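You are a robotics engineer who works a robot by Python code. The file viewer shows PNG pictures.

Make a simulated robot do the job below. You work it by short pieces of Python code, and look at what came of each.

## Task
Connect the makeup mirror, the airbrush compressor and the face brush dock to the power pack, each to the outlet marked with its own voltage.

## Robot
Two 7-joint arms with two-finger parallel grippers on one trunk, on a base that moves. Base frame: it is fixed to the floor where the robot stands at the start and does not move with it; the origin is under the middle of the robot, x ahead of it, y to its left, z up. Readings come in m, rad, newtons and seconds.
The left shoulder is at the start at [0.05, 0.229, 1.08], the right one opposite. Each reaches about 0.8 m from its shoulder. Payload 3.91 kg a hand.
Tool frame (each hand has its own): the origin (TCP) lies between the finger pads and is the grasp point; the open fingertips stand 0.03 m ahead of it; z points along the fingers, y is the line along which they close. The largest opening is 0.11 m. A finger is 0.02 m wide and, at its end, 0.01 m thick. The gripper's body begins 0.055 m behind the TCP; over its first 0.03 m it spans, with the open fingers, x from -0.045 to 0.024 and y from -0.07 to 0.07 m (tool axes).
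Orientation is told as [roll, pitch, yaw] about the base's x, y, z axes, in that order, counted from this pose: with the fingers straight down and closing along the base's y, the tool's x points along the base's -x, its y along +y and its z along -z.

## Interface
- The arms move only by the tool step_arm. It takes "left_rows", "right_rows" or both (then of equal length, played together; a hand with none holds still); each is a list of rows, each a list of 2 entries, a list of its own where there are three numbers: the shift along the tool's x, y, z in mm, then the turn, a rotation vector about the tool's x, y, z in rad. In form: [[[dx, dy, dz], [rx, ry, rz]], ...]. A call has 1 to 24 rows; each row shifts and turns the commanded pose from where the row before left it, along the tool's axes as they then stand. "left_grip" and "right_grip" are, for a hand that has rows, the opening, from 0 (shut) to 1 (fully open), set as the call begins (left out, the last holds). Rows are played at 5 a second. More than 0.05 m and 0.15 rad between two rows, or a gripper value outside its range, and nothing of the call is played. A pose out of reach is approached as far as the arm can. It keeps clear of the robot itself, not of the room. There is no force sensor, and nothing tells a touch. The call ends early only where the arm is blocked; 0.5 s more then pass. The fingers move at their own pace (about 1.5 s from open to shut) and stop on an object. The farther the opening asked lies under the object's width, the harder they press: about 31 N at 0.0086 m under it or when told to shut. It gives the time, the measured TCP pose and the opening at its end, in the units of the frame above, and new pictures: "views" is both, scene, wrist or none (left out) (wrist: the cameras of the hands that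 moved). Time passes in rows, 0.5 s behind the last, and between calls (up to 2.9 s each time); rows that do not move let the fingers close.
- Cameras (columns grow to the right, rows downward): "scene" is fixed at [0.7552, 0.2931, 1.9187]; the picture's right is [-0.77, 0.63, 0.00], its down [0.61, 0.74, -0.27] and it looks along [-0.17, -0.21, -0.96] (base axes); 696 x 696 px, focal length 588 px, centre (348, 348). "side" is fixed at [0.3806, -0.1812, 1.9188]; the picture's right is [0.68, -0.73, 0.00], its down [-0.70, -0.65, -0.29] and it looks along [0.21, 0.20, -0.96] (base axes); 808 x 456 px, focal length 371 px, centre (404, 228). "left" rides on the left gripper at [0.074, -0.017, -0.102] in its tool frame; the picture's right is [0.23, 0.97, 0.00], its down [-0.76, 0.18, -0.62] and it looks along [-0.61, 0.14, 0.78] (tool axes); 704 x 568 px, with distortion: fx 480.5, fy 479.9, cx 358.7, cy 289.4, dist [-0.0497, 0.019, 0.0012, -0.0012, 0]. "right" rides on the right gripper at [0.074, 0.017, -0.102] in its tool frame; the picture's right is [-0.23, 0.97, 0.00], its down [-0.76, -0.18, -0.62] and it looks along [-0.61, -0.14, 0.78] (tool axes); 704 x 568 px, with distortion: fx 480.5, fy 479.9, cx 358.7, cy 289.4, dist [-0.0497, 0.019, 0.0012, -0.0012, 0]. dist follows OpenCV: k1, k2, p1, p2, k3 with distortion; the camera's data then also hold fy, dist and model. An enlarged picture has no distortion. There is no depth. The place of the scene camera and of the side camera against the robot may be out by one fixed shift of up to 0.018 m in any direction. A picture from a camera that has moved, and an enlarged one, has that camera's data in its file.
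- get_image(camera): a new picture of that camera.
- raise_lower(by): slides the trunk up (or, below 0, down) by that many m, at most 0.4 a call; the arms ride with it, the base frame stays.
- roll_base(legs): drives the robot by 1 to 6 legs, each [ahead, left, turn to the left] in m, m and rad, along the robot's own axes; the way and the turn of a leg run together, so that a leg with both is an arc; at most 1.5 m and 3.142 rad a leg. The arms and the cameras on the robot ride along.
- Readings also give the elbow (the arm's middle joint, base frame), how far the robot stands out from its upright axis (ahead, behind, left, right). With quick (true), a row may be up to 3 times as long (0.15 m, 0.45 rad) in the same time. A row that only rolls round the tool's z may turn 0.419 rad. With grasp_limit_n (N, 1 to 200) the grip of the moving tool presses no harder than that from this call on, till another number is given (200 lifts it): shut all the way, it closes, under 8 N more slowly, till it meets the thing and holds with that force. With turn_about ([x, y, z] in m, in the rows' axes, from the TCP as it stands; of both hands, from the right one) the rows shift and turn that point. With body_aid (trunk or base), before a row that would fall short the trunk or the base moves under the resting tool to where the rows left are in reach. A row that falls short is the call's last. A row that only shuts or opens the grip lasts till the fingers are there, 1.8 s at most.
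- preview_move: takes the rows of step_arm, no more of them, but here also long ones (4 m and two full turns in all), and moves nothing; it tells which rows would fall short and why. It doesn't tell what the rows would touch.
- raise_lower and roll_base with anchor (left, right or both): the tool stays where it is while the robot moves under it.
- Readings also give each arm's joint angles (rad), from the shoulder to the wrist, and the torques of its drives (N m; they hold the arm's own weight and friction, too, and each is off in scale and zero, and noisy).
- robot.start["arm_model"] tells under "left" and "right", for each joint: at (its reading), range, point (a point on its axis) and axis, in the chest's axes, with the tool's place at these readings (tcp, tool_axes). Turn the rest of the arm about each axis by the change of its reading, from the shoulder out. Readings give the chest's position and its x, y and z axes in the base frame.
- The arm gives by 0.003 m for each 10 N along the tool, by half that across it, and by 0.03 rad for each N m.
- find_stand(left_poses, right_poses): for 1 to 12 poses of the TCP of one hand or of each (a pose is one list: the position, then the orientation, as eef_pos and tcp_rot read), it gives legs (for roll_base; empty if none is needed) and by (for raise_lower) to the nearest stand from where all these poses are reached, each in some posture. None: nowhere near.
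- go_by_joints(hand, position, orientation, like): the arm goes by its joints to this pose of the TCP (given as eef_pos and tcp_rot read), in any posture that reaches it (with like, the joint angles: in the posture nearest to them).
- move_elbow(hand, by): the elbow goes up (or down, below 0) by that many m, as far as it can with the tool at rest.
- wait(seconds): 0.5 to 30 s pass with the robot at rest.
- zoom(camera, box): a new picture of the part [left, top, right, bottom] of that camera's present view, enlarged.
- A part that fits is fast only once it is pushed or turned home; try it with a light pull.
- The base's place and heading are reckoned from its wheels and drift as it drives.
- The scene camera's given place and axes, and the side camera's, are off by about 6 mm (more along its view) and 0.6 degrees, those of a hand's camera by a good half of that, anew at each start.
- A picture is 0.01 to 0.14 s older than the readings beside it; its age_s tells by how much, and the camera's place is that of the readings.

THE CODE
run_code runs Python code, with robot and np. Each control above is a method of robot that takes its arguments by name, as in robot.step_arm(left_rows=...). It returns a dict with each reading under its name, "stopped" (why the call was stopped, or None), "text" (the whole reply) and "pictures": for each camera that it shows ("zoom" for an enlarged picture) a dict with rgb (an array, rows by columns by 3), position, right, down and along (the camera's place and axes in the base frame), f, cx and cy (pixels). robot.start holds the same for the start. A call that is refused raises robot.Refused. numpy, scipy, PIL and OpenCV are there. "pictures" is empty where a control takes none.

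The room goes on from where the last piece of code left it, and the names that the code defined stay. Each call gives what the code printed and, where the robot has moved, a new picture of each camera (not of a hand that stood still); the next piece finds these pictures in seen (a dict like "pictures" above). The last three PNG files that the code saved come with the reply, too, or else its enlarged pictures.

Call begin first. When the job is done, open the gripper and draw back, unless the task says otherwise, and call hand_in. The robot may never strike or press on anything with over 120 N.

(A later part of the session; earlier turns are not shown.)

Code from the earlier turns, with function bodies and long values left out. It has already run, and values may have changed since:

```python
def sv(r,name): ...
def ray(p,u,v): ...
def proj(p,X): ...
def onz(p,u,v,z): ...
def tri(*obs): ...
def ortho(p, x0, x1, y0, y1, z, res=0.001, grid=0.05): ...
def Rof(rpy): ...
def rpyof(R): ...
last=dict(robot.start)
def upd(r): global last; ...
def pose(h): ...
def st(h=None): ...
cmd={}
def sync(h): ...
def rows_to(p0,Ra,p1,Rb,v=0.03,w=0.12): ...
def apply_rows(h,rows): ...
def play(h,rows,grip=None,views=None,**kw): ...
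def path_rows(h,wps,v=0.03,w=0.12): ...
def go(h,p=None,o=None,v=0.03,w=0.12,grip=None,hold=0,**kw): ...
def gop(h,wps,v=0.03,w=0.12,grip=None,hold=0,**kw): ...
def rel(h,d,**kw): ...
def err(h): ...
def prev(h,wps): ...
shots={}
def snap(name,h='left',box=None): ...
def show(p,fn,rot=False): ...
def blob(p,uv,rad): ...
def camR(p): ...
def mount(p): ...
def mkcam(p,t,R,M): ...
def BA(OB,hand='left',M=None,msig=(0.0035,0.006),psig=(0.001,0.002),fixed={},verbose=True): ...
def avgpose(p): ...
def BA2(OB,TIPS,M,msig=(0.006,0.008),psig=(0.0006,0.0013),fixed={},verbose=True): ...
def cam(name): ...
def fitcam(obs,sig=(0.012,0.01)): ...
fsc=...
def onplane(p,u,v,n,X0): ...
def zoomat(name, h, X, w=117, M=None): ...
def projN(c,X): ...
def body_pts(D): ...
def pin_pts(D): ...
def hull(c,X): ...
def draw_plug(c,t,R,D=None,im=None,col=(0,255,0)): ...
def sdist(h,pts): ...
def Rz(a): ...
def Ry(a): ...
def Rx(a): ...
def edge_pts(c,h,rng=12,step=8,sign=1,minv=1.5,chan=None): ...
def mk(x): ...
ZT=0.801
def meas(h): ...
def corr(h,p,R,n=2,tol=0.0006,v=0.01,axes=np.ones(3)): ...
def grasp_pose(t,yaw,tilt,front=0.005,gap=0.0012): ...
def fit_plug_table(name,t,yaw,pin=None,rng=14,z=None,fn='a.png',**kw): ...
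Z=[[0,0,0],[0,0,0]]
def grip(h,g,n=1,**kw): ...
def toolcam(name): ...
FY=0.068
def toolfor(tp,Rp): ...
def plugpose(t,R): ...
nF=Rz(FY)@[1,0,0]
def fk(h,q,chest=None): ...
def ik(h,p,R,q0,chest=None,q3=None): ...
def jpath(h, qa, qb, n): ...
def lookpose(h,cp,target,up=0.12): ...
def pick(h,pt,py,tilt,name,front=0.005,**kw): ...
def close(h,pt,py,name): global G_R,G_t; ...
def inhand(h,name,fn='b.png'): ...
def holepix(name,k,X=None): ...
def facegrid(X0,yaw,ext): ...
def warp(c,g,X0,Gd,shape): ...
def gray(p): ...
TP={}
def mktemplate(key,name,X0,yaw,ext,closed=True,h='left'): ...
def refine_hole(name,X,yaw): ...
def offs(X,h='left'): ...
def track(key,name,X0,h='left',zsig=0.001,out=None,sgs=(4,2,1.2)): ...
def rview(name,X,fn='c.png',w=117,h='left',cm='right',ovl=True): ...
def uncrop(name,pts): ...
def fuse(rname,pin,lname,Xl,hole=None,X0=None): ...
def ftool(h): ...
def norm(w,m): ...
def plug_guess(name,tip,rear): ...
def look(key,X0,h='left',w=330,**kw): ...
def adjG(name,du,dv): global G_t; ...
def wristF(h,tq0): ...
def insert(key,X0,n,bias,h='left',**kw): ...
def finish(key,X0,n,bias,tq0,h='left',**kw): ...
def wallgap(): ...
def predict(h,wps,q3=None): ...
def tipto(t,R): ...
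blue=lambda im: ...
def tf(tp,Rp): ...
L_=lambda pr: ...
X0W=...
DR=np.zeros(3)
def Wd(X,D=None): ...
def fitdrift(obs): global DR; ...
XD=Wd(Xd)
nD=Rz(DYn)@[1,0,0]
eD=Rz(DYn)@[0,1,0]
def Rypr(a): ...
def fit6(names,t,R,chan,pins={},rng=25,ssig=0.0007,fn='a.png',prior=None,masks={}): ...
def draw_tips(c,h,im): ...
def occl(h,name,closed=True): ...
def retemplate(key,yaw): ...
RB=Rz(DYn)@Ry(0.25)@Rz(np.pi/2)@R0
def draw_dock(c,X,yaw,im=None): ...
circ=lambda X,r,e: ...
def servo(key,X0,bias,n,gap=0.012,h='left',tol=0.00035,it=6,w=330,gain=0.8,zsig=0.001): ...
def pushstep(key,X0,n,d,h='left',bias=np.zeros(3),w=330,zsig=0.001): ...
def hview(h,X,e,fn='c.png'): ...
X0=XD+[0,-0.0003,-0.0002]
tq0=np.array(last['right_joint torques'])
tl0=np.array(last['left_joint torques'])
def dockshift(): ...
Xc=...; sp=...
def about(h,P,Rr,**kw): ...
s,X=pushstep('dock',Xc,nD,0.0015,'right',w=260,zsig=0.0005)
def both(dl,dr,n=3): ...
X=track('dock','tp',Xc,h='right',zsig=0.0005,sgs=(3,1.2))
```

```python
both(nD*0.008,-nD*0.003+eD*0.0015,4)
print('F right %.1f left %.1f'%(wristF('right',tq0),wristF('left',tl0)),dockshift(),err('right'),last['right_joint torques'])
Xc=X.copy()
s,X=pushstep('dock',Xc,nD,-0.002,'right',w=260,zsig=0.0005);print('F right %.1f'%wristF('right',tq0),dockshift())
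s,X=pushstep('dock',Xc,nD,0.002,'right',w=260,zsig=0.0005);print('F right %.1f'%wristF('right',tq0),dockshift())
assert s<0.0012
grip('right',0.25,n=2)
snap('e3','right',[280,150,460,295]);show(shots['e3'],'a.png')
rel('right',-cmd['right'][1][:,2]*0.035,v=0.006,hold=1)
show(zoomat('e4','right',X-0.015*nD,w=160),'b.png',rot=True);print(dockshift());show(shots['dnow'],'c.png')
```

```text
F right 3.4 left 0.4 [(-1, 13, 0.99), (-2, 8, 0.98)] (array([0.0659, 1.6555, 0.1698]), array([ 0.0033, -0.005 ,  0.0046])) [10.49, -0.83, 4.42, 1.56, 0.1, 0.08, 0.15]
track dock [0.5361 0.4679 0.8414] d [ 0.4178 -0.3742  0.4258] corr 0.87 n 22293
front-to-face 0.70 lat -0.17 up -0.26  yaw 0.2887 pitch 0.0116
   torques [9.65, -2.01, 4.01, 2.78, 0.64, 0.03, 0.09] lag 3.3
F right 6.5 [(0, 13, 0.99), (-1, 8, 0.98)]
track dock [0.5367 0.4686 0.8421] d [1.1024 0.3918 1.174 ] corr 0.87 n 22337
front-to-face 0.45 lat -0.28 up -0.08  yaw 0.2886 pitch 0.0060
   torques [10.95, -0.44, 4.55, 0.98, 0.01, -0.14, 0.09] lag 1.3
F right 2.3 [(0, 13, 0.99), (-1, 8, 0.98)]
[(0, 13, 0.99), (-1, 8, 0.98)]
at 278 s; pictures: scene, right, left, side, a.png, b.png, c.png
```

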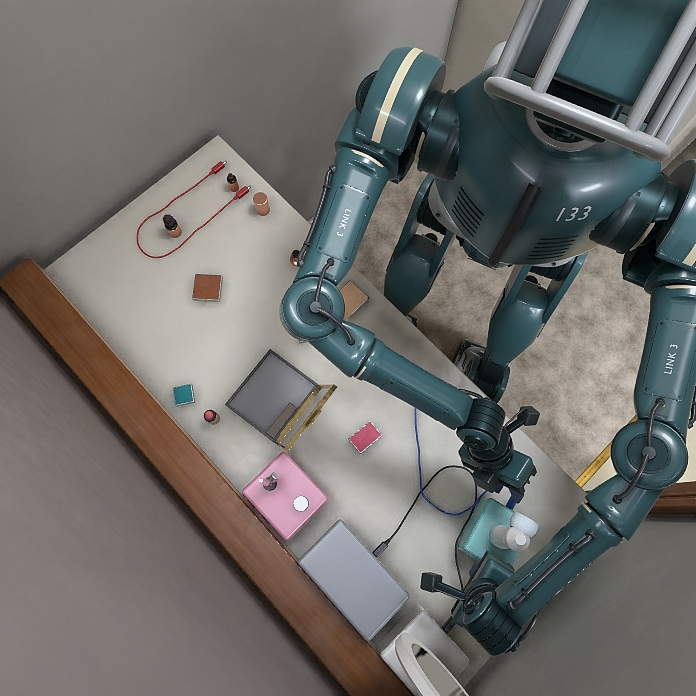

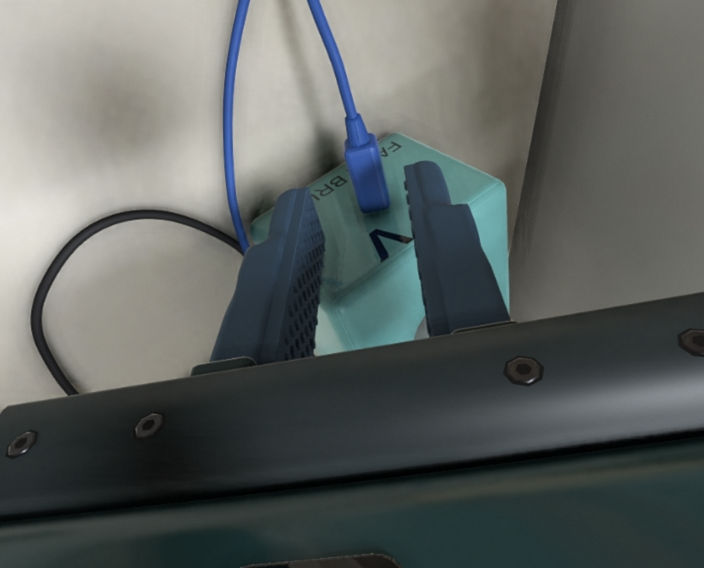

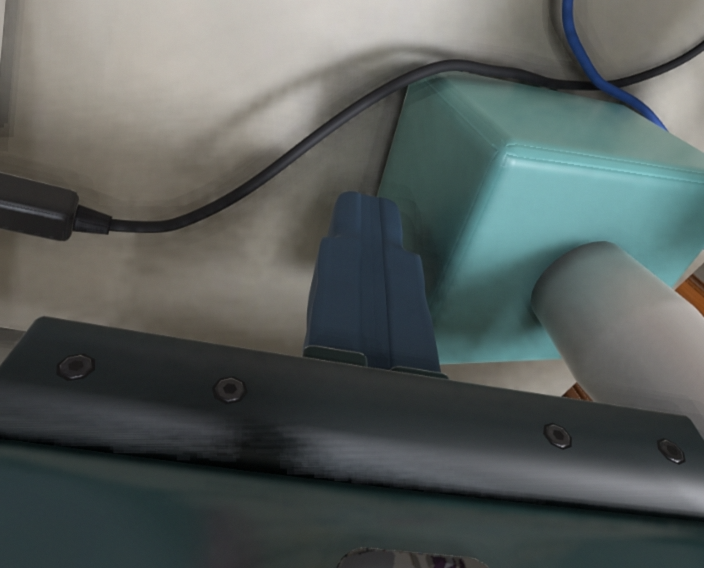

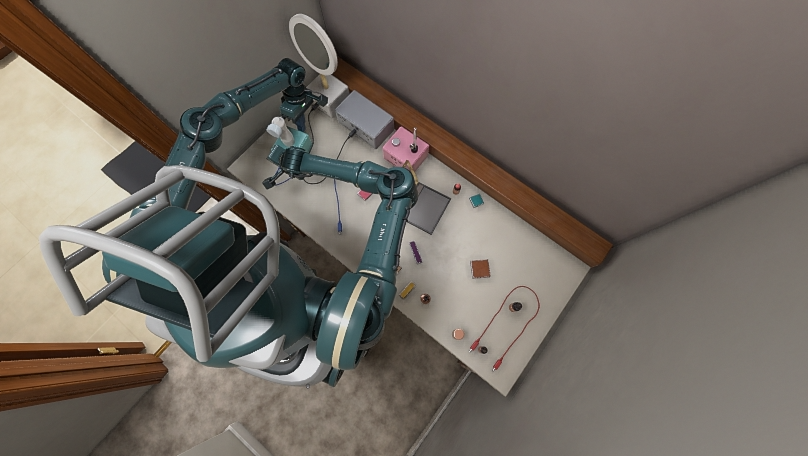

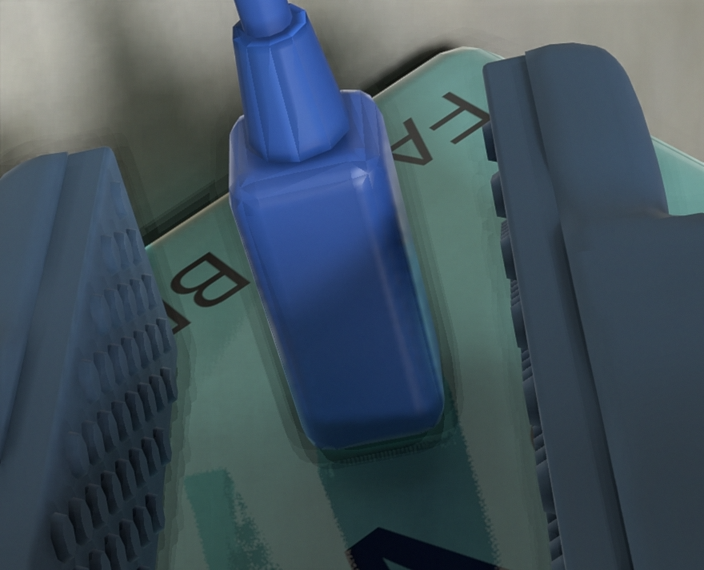

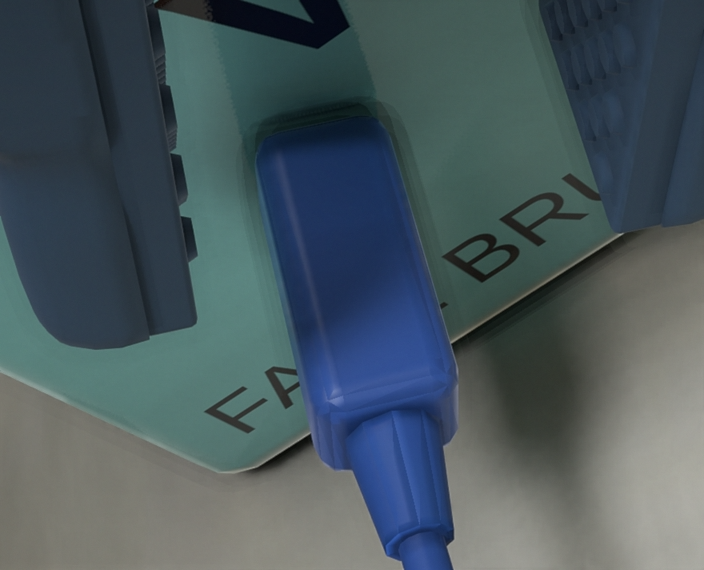

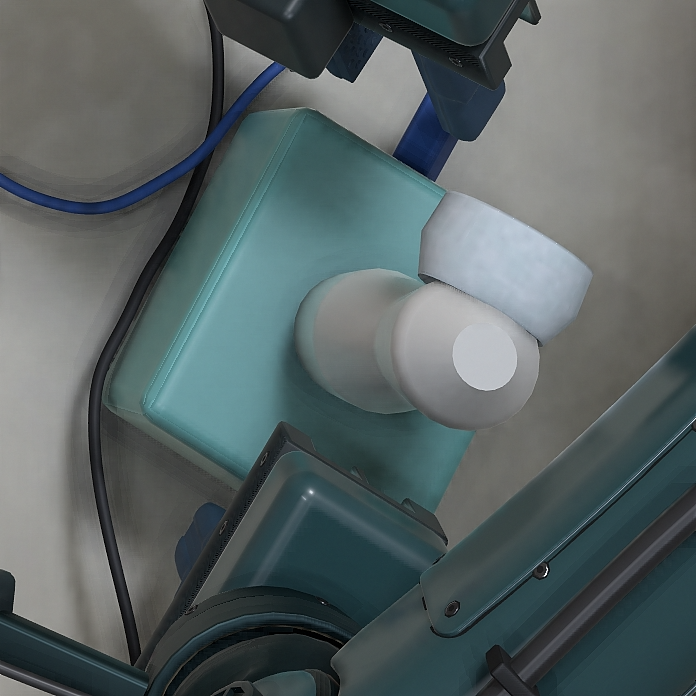

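```python
XD2=X.copy()
rel('right',-cmd['right'][1][:,2]*0.06-nD*0.01,v=0.015)
gop('left',[tipto(XD+nD*0.125+[0,0,0.07],RB),tipto(XD+nD*0.125+[0,0,0.14],RB)],v=0.015)
VP=lookpose('right',XD2-0.012*nD-0.25*eD+[0,0,0.19],XD2);print(VP[0],rpyof(VP[1]))
prev('right',[VP]);predict('right',[VP])
go('right',*VP,v=0.015,w=0.08,grip=0.8,hold=1);st()
show(zoomat('e5','right',XD2-0.012*nD,w=117),'b.png',rot=True)
```

```text
[0.5752 0.3282 0.9619] [ 0.     -0.3744  1.9964]
right hand would fall short: row 3 (row 3: joint 7 at its end (1 is at the shoulder); short by 0.017 m and 0.332 rad; another posture of the arm reaches the last pose; with body_aid the robot looks for a place from which the rows are in reach)
[0.575 0.328 0.962] q [ 1.64  0.25 -1.77  1.62 -1.42  1.02 -3.39] err 0.000 elbow [ 0.646 -0.028  1.192] wrist [0.604 0.265 1.139]
DEVIATION [-0.0113  0.0123 -0.0057] [ 0.0103  0.1344 -0.3057] time_s: 286.1
left_eef_pos: [0.6625, 0.506, 1.0083]
left_tcp_rot: [0.25, -0.006, 1.889]
left_opening: 0.0
left_joint angles: [1.714, 0.251, -1.941, 0.7, 1.986, -1.707, 1.873]
left_joint torques: [24.81, -1.12, 3.66, -1.93, -0.01, -0.13, 0.3]
left_elbow: [0.4057, 0.4966, 1.2173]
right_eef_pos: [0.5639, 0.3405, 0.9562]
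right_tcp_rot: [0.138, -0.417, 1.637]
right_opening: 0.0877
right_joint angles: [1.531, 0.248, -1.688, 1.634, -1.541, 1.014, -3.021]
right_joint torques: [13.25, -0.34, 6.03, 0.61, 0.04, -0.41, 0.05]
right_elbow: [0.6453, -0.0294, 1.1684]
right hand out of reach, approached as far as the arm can: row 19 (row 19: joint 7 at its end (1 is at the shoulder); short by 0.003 m and 0.07 rad)
right joints allow a turn about the tool's z of: [6.283, 0.0]
trunk travel left (down, up): [-0.398, 0.105]
robot x, y, heading: [0.2059, 0.0847, 0.422]
stands out: [0.687, 0.295, 0.358, 0.342]
chest position: [0.2053, 0.088, 1.1805]
chest axes: [[0.9113, 0.4117, -0.0001], [-0.4117, 0.9113, -0.0001], [0.0, 0.0002, 1.0]]
Traceback (most recent call last):
  File "code85", line 7, in <module>
    go('right',*VP,v=0.015,w=0.08,grip=0.8,hold=1);st()
    ~~^^^^^^^^^^^^^^^^^^^^^^^^^^^^^^^^^^^^^^^^^^^^
  File "code6", line 43, in go
    return play(h,rows,grip,**kw)
  File "code6", line 32, in play
    print('DEVIATION',e,er,r['text']); raise RuntimeError('deviation')
                                       ^^^^^^^^^^^^^^^^^^^^^^^^^^^^^^^
RuntimeError: deviation
at 286 s; pictures: scene, right, left, side
```

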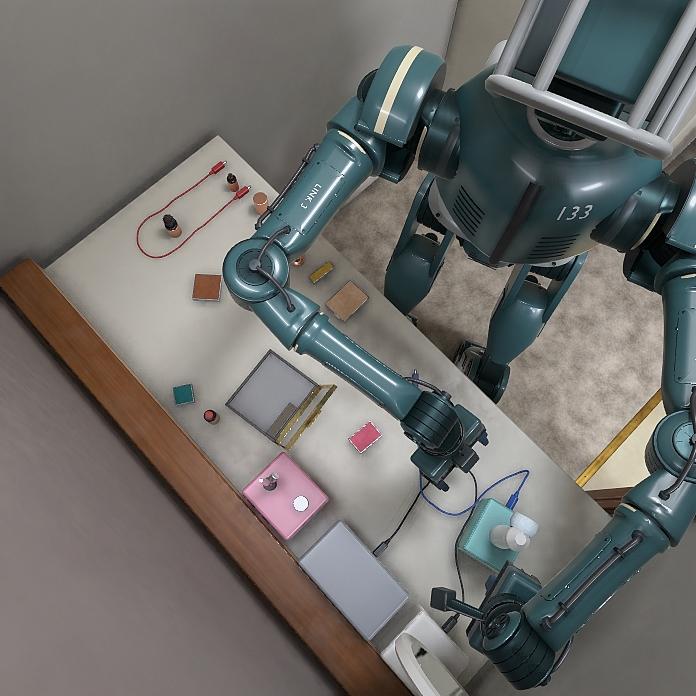

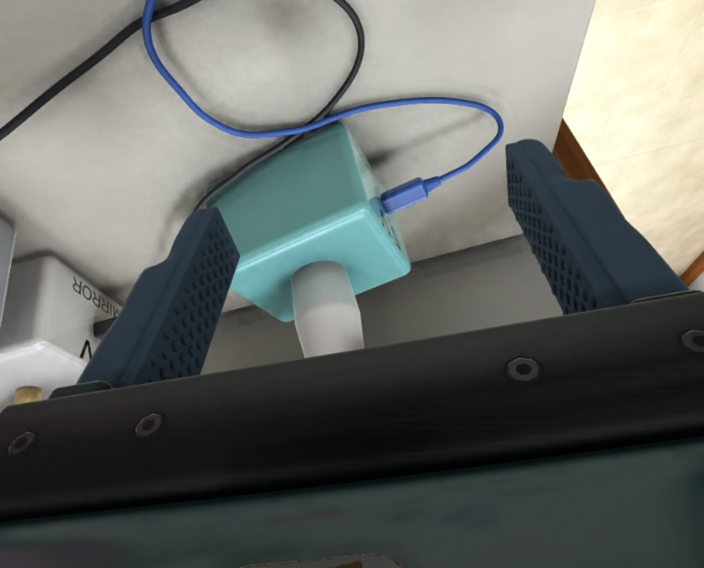

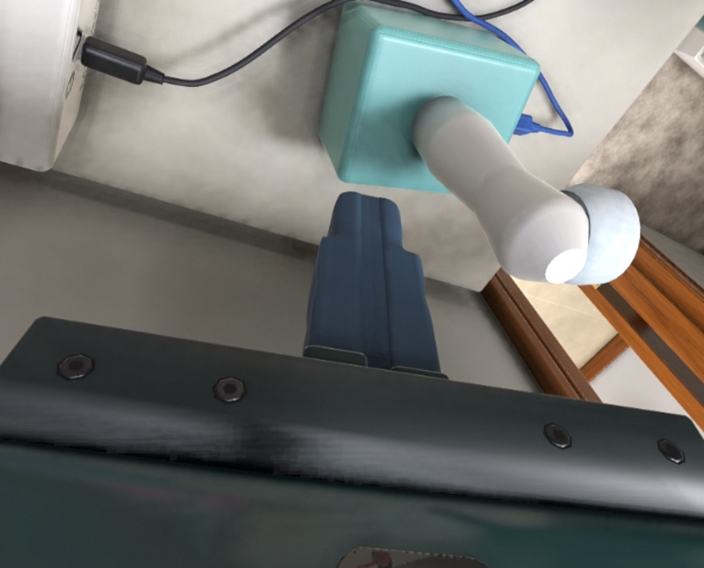

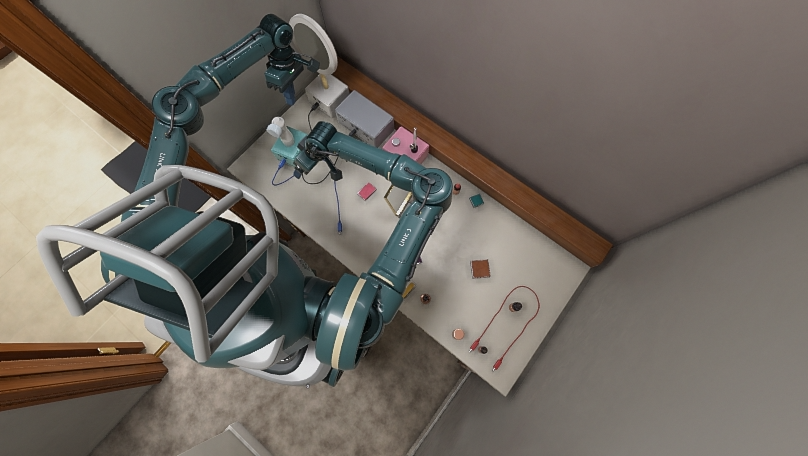

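```python
sync('right')
show(zoomat('e5','right',XD2-0.012*nD,w=117),'b.png',rot=True)
show(snap('o1','scene',[360,340,600,580]),'a.png')
```

```text
at 286 s; pictures: b.png, a.png
```

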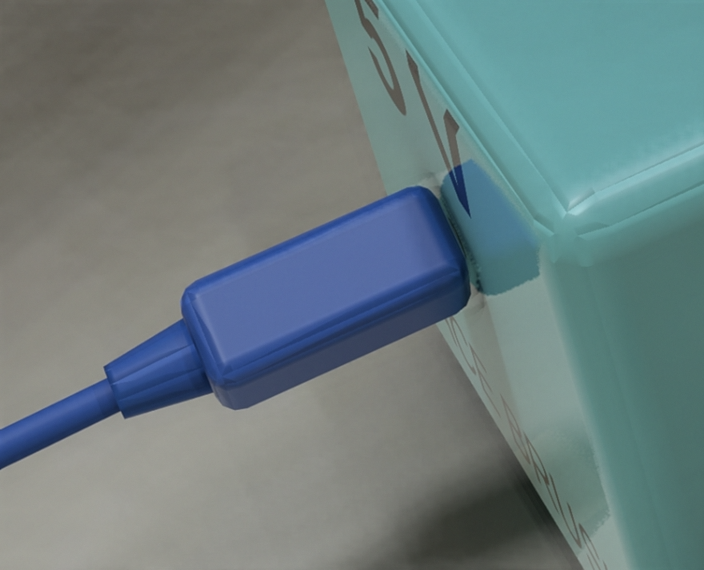

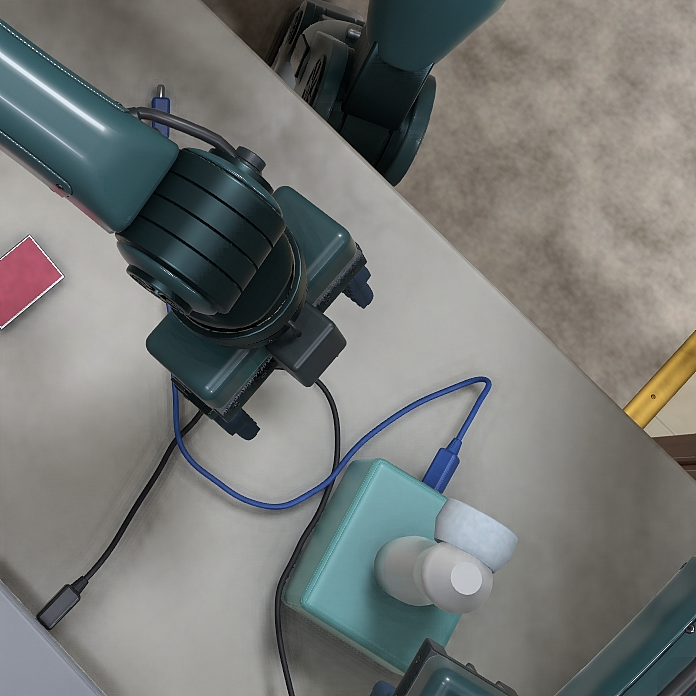

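```python
def safe(h,wps,**kw):
    t=robot.preview_move(**{h+'_rows':path_rows(h,wps,v=0.3,w=0.8)})['text']
    if 'every row is in reach' not in t: raise RuntimeError(t)
    return gop(h,wps,**kw)
safe('right',[([0.57,0.30,1.05],[0,-0.4,1.35]),([0.66,0.12,1.08],[0,-0.5,1.0])],v=0.025,grip=1.0)
safe('left',[tipto([0.655,0.44,1.02],RB)],v=0.02);st()
for i in range(3):
    r=upd(robot.roll_base(legs=[[-0.002,-0.022,-0.15]],anchor='both'));print(last['robot x, y, heading'],last['chest position'],last['left_elbow'],last['right_elbow'])
    if r['stopped']: break
sync('left');sync('right');st();snap('q2','right')
```

```text
left [0.664, 0.4421, 1.0482] [0.248, -0.007, 1.891] op 0.0 elb [0.4098, 0.4841, 1.2433] q [1.806, 0.223, -1.911, 0.857, 2.042, -1.735, 2.058]
right [0.6597, 0.1194, 1.079] [-0.001, -0.503, 1.001] op 0.1096 elb [0.6073, -0.2573, 1.2287] q [1.854, 1.004, -1.641, 2.215, -1.66, 1.213, -2.456]
base [0.206, 0.0847, 0.422] chest [0.2053, 0.0865, 1.1778] out [0.664, 0.295, 0.351, 0.539] t 290.6
[0.2082, 0.066, 0.277] [0.2106, 0.0664, 1.1779] [0.4088, 0.5108, 1.251] [0.6061, -0.2567, 1.2382]
[0.2153, 0.0432, 0.133] [0.2144, 0.0433, 1.1792] [0.4092, 0.5227, 1.2464] [0.5872, -0.2523, 1.2413]
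[0.2118, 0.0206, -0.014] [0.2128, 0.0216, 1.178] [0.4088, 0.5193, 1.2324] [0.5607, -0.25, 1.2415]
left [0.6584, 0.4487, 1.048] [0.243, 0.001, 1.891] op 0.0 elb [0.4088, 0.5193, 1.2324] q [1.988, 1.136, -1.986, 1.421, 1.881, -1.77, 2.166]
right [0.6569, 0.1254, 1.0802] [-0.005, -0.508, 1.004] op 0.1096 elb [0.5607, -0.25, 1.2415] q [1.773, 0.18, -1.578, 1.677, -1.625, 1.134, -2.604]
base [0.2118, 0.0206, -0.014] chest [0.2128, 0.0216, 1.178] out [0.532, 0.295, 0.565, 0.312] t 296.5
at 296 s; pictures: scene, right, left, side
```

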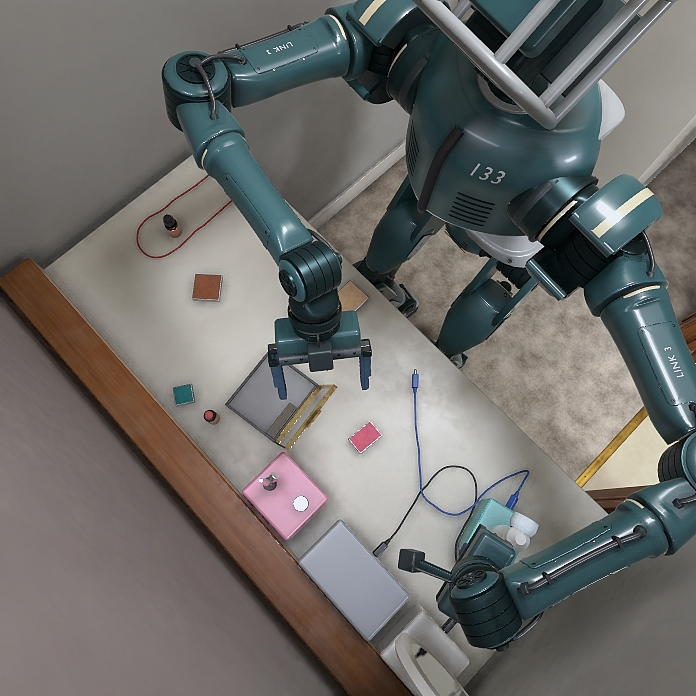

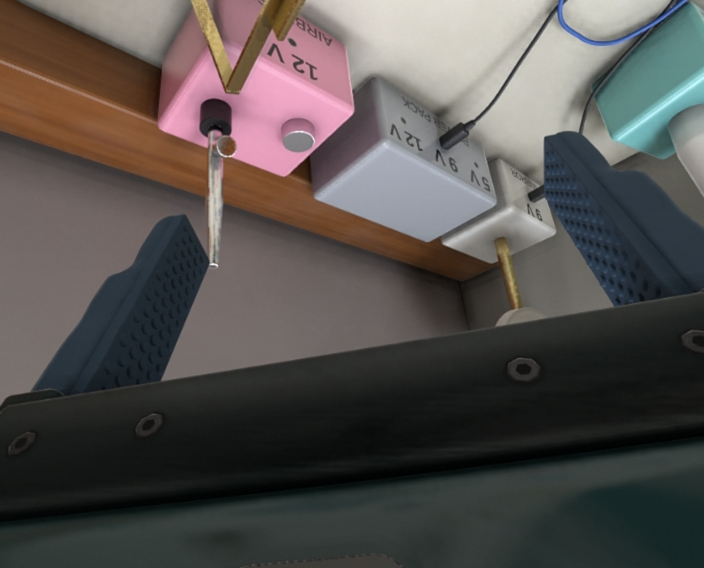

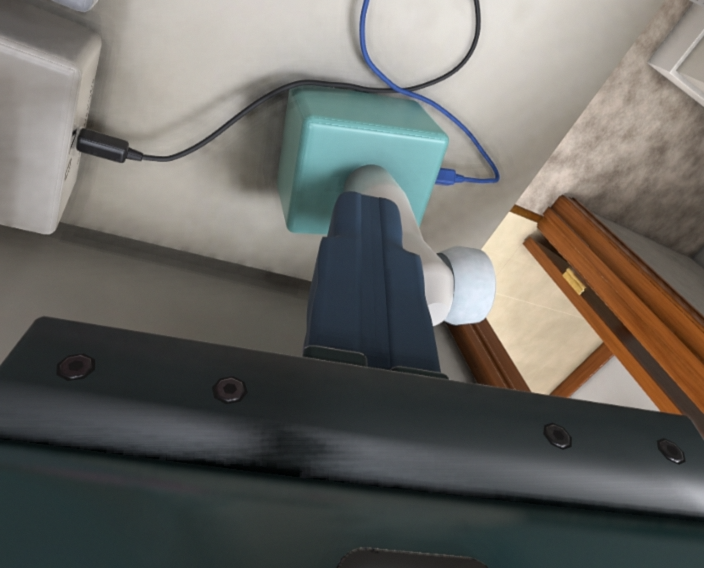

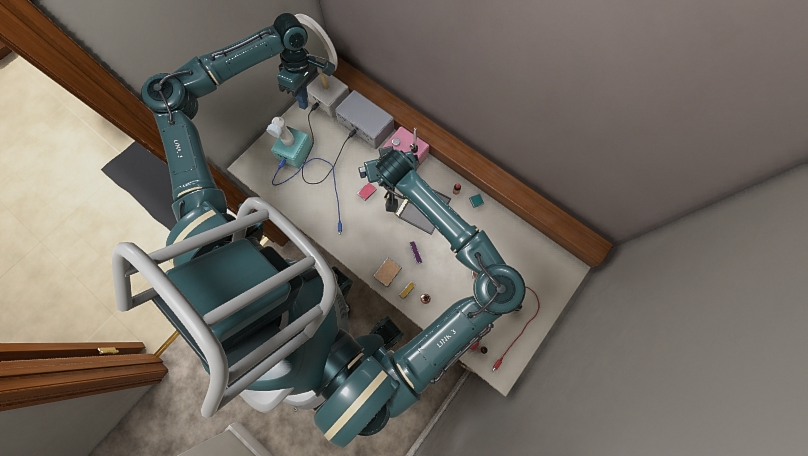

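```python
import inspect
print(DR, FY, nF)
print(X0W)
st()
```

```text
[ 0.0027 -0.0047 -0.0206] 0.068 [0.9977 0.0679 0.    ]
{'air': array([0.7631, 0.2009, 0.8411]), 'p12': array([0.7626, 0.3245, 0.8415]), 'p9': array([0.7589, 0.3794, 0.8415]), 'p5': array([0.7552, 0.4343, 0.8415]), 'dock': array([0.5275, 0.4683, 0.8416]), 'mir': array([0.7474, 0.5444, 0.8411])}
left [0.6584, 0.4487, 1.048] [0.243, 0.001, 1.891] op 0.0 elb [0.4088, 0.5193, 1.2324] q [1.988, 1.136, -1.986, 1.421, 1.881, -1.77, 2.166]
right [0.6569, 0.1254, 1.0802] [-0.005, -0.508, 1.004] op 0.1096 elb [0.5607, -0.25, 1.2415] q [1.773, 0.18, -1.578, 1.677, -1.625, 1.134, -2.604]
base [0.2118, 0.0206, -0.014] chest [0.2128, 0.0216, 1.178] out [0.532, 0.295, 0.565, 0.312] t 296.5
at 296 s; pictures: none, as the robot has not moved
```

```python
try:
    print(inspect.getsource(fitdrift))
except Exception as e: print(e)
snap('r0','right'); snap('l0','left')
show(shots['r0'] if isinstance(shots['r0'],dict) and 'rgb' in shots['r0'] else cam('r0'),'a.png')
show(cam('l0'),'b.png')
print(type(shots['r0']), shots['r0'].keys() if isinstance(shots['r0'],dict) else len(shots['r0']))
s=robot.get_image(camera='scene')['pictures']['scene']
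from PIL import Image
Image.fromarray(s['rgb']).save('c.png')
```

```text
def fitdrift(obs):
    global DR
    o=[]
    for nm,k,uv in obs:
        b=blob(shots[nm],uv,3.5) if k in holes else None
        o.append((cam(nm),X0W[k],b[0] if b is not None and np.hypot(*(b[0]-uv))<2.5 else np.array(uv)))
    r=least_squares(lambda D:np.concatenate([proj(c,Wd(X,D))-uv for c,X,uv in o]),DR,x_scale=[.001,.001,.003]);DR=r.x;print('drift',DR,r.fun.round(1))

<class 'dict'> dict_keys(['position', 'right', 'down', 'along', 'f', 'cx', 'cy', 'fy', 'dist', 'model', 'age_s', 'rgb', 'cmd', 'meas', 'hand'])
at 296 s; pictures: a.png, b.png, c.png
```

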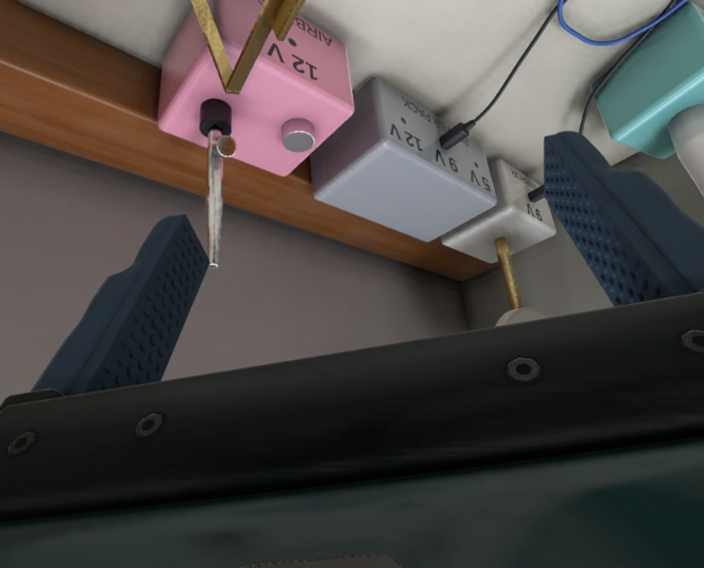

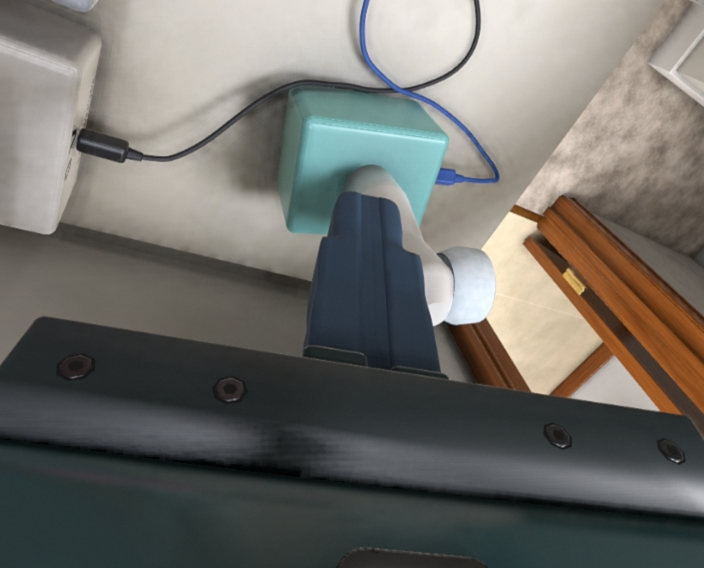

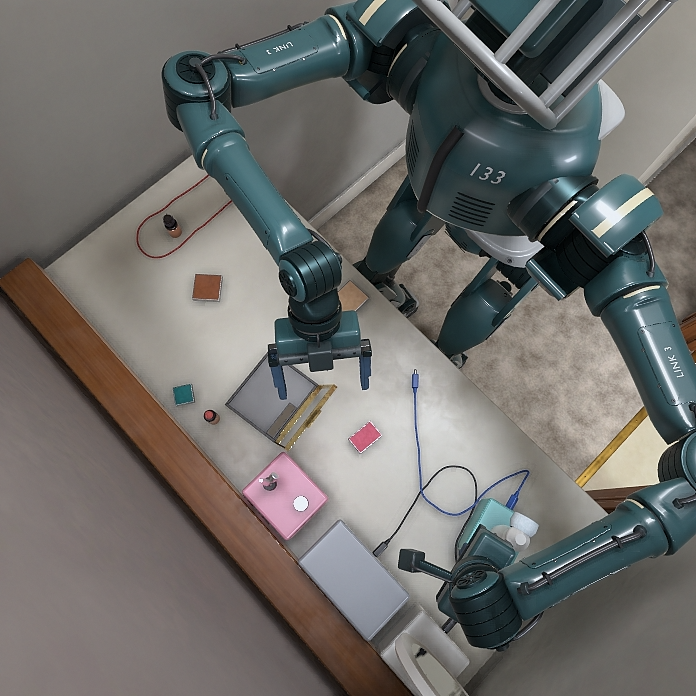

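```python
for k in ['air','p12','p5']:
    print(k,proj(cam('r0'),Wd(X0W[k])),proj(cam('r0'),X0W[k]))
fitdrift([('r0','air',(292,42)),('r0','p12',(403,120)),('r0','p5',(476,165))])
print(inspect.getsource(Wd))
for k in TP: print(k,TP[k]['yaw'],TP[k]['ext'])
cs=fsc(s)
print(onz(cs,415,368,ZT+0.006),onz(cs,415,389,ZT+0.006))
show(ortho(cs,0.38,0.9,-0.05,0.65,ZT+0.003,res=0.0008),'a.png')
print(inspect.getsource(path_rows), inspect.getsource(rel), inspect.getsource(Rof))
```

```text
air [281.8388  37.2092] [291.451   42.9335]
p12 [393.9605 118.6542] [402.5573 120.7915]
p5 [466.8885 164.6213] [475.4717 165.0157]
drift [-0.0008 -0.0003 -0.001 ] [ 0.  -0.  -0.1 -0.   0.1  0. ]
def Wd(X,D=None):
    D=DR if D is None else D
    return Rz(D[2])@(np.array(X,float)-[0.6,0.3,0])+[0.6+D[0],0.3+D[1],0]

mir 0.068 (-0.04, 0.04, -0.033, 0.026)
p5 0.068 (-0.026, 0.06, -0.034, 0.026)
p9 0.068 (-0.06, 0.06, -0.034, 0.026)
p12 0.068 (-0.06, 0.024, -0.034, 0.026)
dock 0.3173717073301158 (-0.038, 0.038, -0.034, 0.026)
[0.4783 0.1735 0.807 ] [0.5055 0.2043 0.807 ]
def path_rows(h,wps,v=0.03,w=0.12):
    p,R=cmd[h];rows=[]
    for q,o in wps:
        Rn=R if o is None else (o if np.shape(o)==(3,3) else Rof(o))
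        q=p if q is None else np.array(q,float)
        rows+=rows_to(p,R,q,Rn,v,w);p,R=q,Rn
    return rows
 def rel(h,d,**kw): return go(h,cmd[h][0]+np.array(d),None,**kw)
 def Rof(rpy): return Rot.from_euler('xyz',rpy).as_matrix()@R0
at 296 s; pictures: a.png
```

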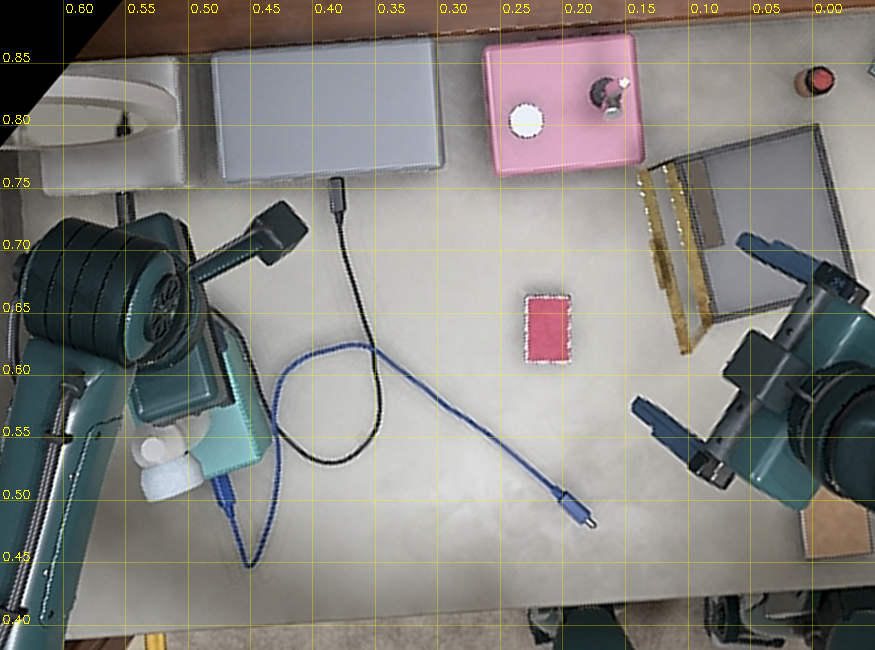

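```python
for k in ['mir','p5','p9','p12']: retemplate(k,FY+DR[2])
safe('right',[((0.69,0.02,1.12),[0,-0.5,0.8])]); st(); print(wallgap())
pt=np.array([0.4783,0.1735,ZT+0.0057]);py=-2.29;pt=pt-Rz(py)@[0.0105,0,0]
gp,gR=grasp_pose(pt,py,0.2,0.007);print(pt,gp)
wps=[((0.64,0.36,1.06),[0,0,1.2]),((0.60,0.28,1.05),[0,-0.1,0.0]),((0.57,0.24,1.03),[0,-0.2,-1.2]),(gp+[0.02,0.01,0.14],gR),(gp+[0,0,0.02],gR),(gp,gR)]
predict('left',wps)
print(robot.preview_move(left_rows=path_rows('left',wps,v=0.3,w=0.8))['text'])
```

```text
left [0.6586, 0.4486, 1.0479] [0.245, 0.001, 1.891] op 0.0 elb [0.4088, 0.5193, 1.2324] q [1.988, 1.136, -1.986, 1.421, 1.881, -1.77, 2.164]
right [0.6892, 0.0207, 1.1175] [0.0, -0.498, 0.8] op 0.1096 elb [0.5346, -0.3312, 1.2545] q [1.831, 0.45, -1.543, 1.78, -1.569, 1.23, -2.58]
base [0.2118, 0.0205, -0.014] chest [0.213, 0.0214, 1.178] out [0.539, 0.295, 0.565, 0.4] t 297.7
(0.0515000000000001, 0.1355)
[0.4852 0.1814 0.8067] [0.5002 0.1985 0.8336]
[0.64 0.36 1.06] q [ 2.1   1.18 -1.99  1.86  1.78 -1.59  1.86] err 0.000 elbow [0.391 0.528 1.239] wrist [0.64 0.36 1.25]
[0.6  0.28 1.05] q [ 2.12  1.13 -1.99  2.16  1.73 -1.47  1.  ] err 0.000 elbow [0.401 0.52  1.249] wrist [0.581 0.28  1.239]
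[0.57 0.24 1.03] q [ 2.07  1.18 -1.99  2.27  1.78 -1.29 -0.14] err 0.000 elbow [0.393 0.527 1.236] wrist [0.556 0.275 1.216]
[0.52  0.209 0.974] q [ 1.88  1.06 -1.99  2.32  1.76 -1.27 -1.09] err 0.000 elbow [0.432 0.509 1.221] wrist [0.545 0.237 1.16 ]
[0.5   0.199 0.854] q [ 1.45  1.   -1.99  2.27  1.35 -1.11 -0.99] err 0.000 elbow [0.451 0.498 1.148] wrist [0.525 0.227 1.04 ]
[0.5   0.199 0.834] q [ 1.39  0.98 -1.99  2.23  1.3  -1.09 -0.99] err 0.000 elbow [0.453 0.495 1.136] wrist [0.525 0.227 1.02 ]
every row is in reach
at 298 s; pictures: scene, right, side
```

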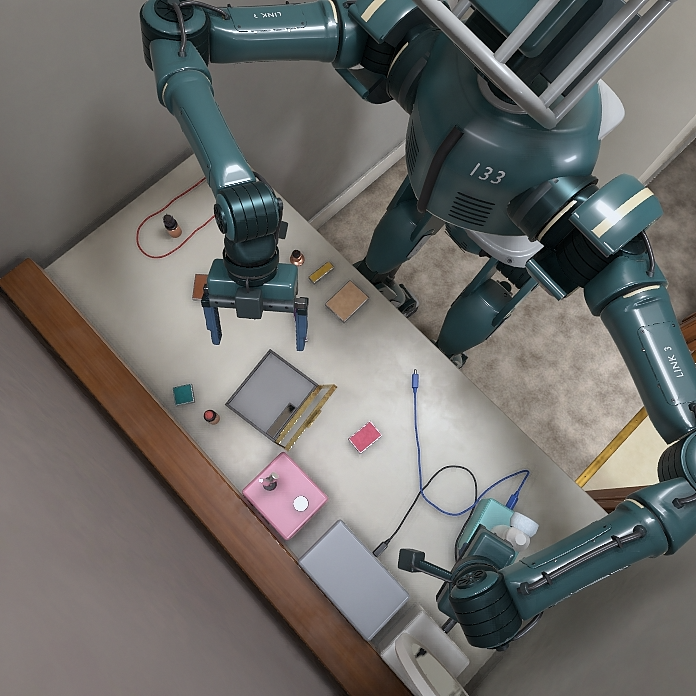

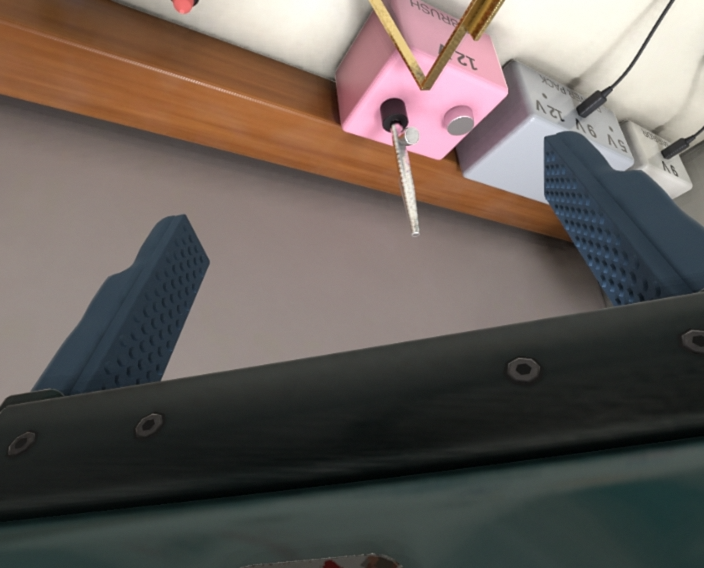

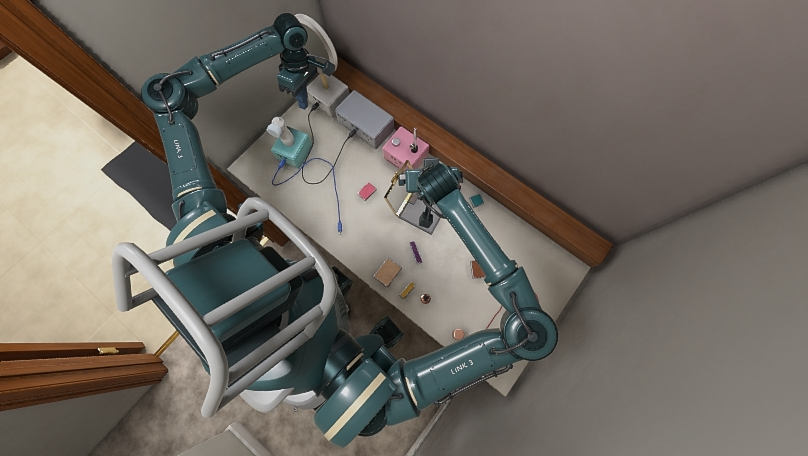

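```python
for w in wps[:4]:
    safe('left',[w],grip=0.33,v=0.025); print(np.round(last['left_elbow'],3),np.round(last['left_joint angles'],2),np.round(wallgap(),3))
    if wallgap()[0]<0.025: raise RuntimeError('wall')
safe('left',[(gp+[0,0,0.05],gR)],v=0.02,hold=1); st(); print(wallgap())
zoomat('z1','left',pt,w=300); show(draw_plug(cam('z1'),pt,Rz(py)),'a.png')
```

```text
[0.393 0.528 1.233] [ 2.04  1.18 -1.91  1.86  1.76 -1.62  1.87] [0.041 0.136]
[0.404 0.524 1.235] [ 1.99  1.15 -1.83  2.16  1.69 -1.53  1.  ] [0.048 0.136]
[0.396 0.528 1.219] [ 1.93  1.19 -1.82  2.27  1.76 -1.36 -0.14] [0.043 0.136]
[0.43  0.511 1.202] [ 1.72  1.08 -1.83  2.32  1.72 -1.33 -1.08] [0.06  0.136]
left [0.4984, 0.1983, 0.8828] [0.0, -0.2, -2.289] op 0.036 elb [0.4476, 0.5036, 1.1637] q [1.567, 1.019, -2.002, 2.323, 1.44, -1.145, -0.986]
right [0.6891, 0.021, 1.1174] [-0.001, -0.499, 0.801] op 0.1096 elb [0.5371, -0.3269, 1.2549] q [1.836, 0.449, -1.539, 1.777, -1.566, 1.234, -2.58]
base [0.2118, 0.0205, -0.014] chest [0.2133, 0.0215, 1.1747] out [0.539, 0.295, 0.549, 0.4] t 308.9
(0.0675, 0.1355)
at 309 s; pictures: scene, left, side, a.png
```

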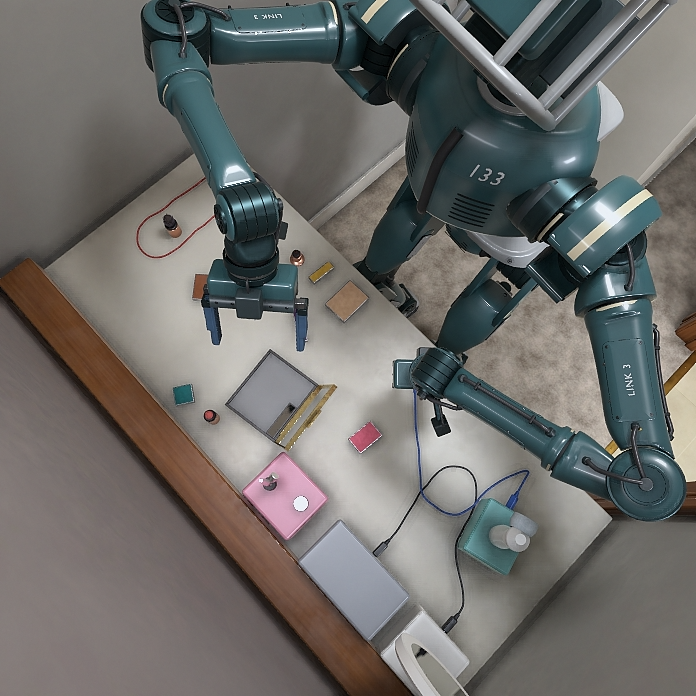

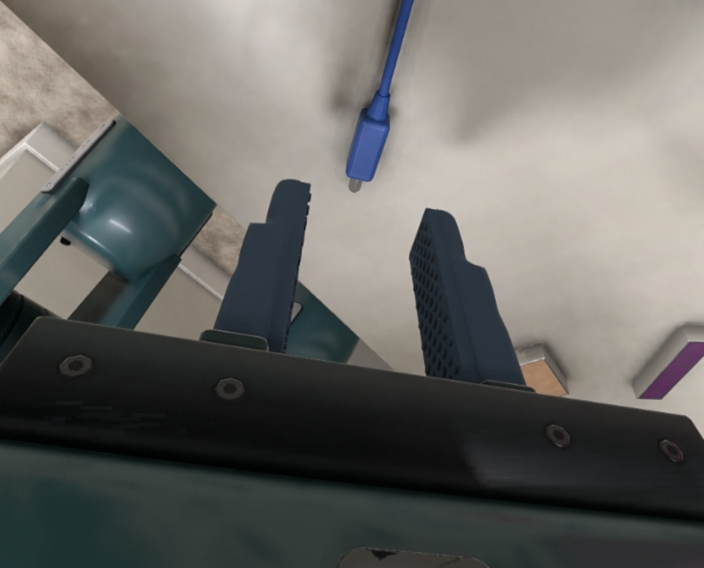

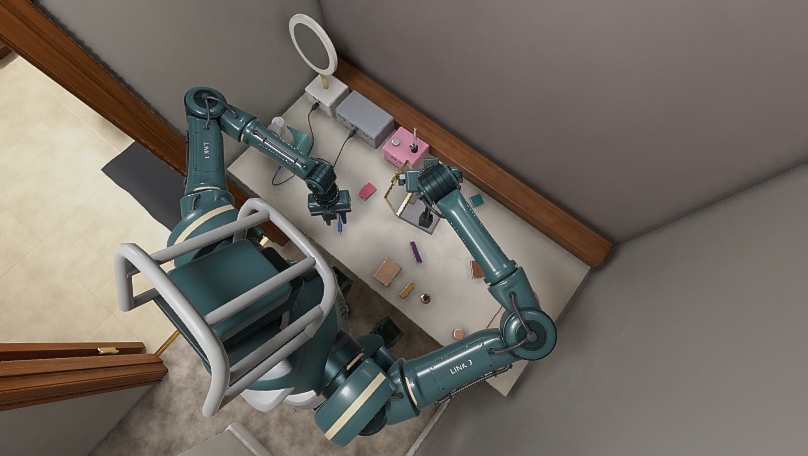

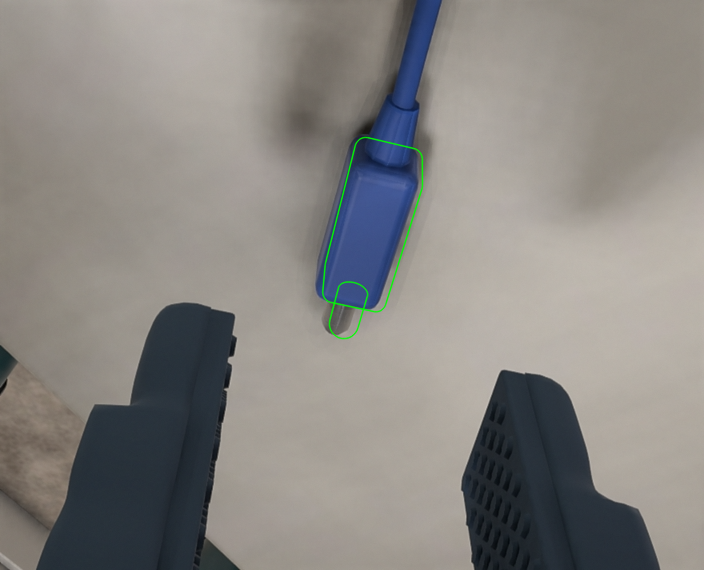

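```python
pt,py=fit_plug_table('z1',pt,py,rng=14,chan=blue)
gp,gR=grasp_pose(pt,py,0.2,0.007)
go('left',gp+[0,0,0.02],gR,v=0.01,hold=1)
zoomat('z2','left',pt-Rz(py)@[0.008,0,0],w=200); pt,py=fit_plug_table('z2',pt,py,rng=14,chan=blue,fn='b.png')
```

```text
plug [0.4843 0.1823 0.8067] -2.3107598046838635 52
plug [0.4849 0.1826 0.8067] -2.307272041868209 77
at 310 s; pictures: scene, left, side, a.png, b.png
```

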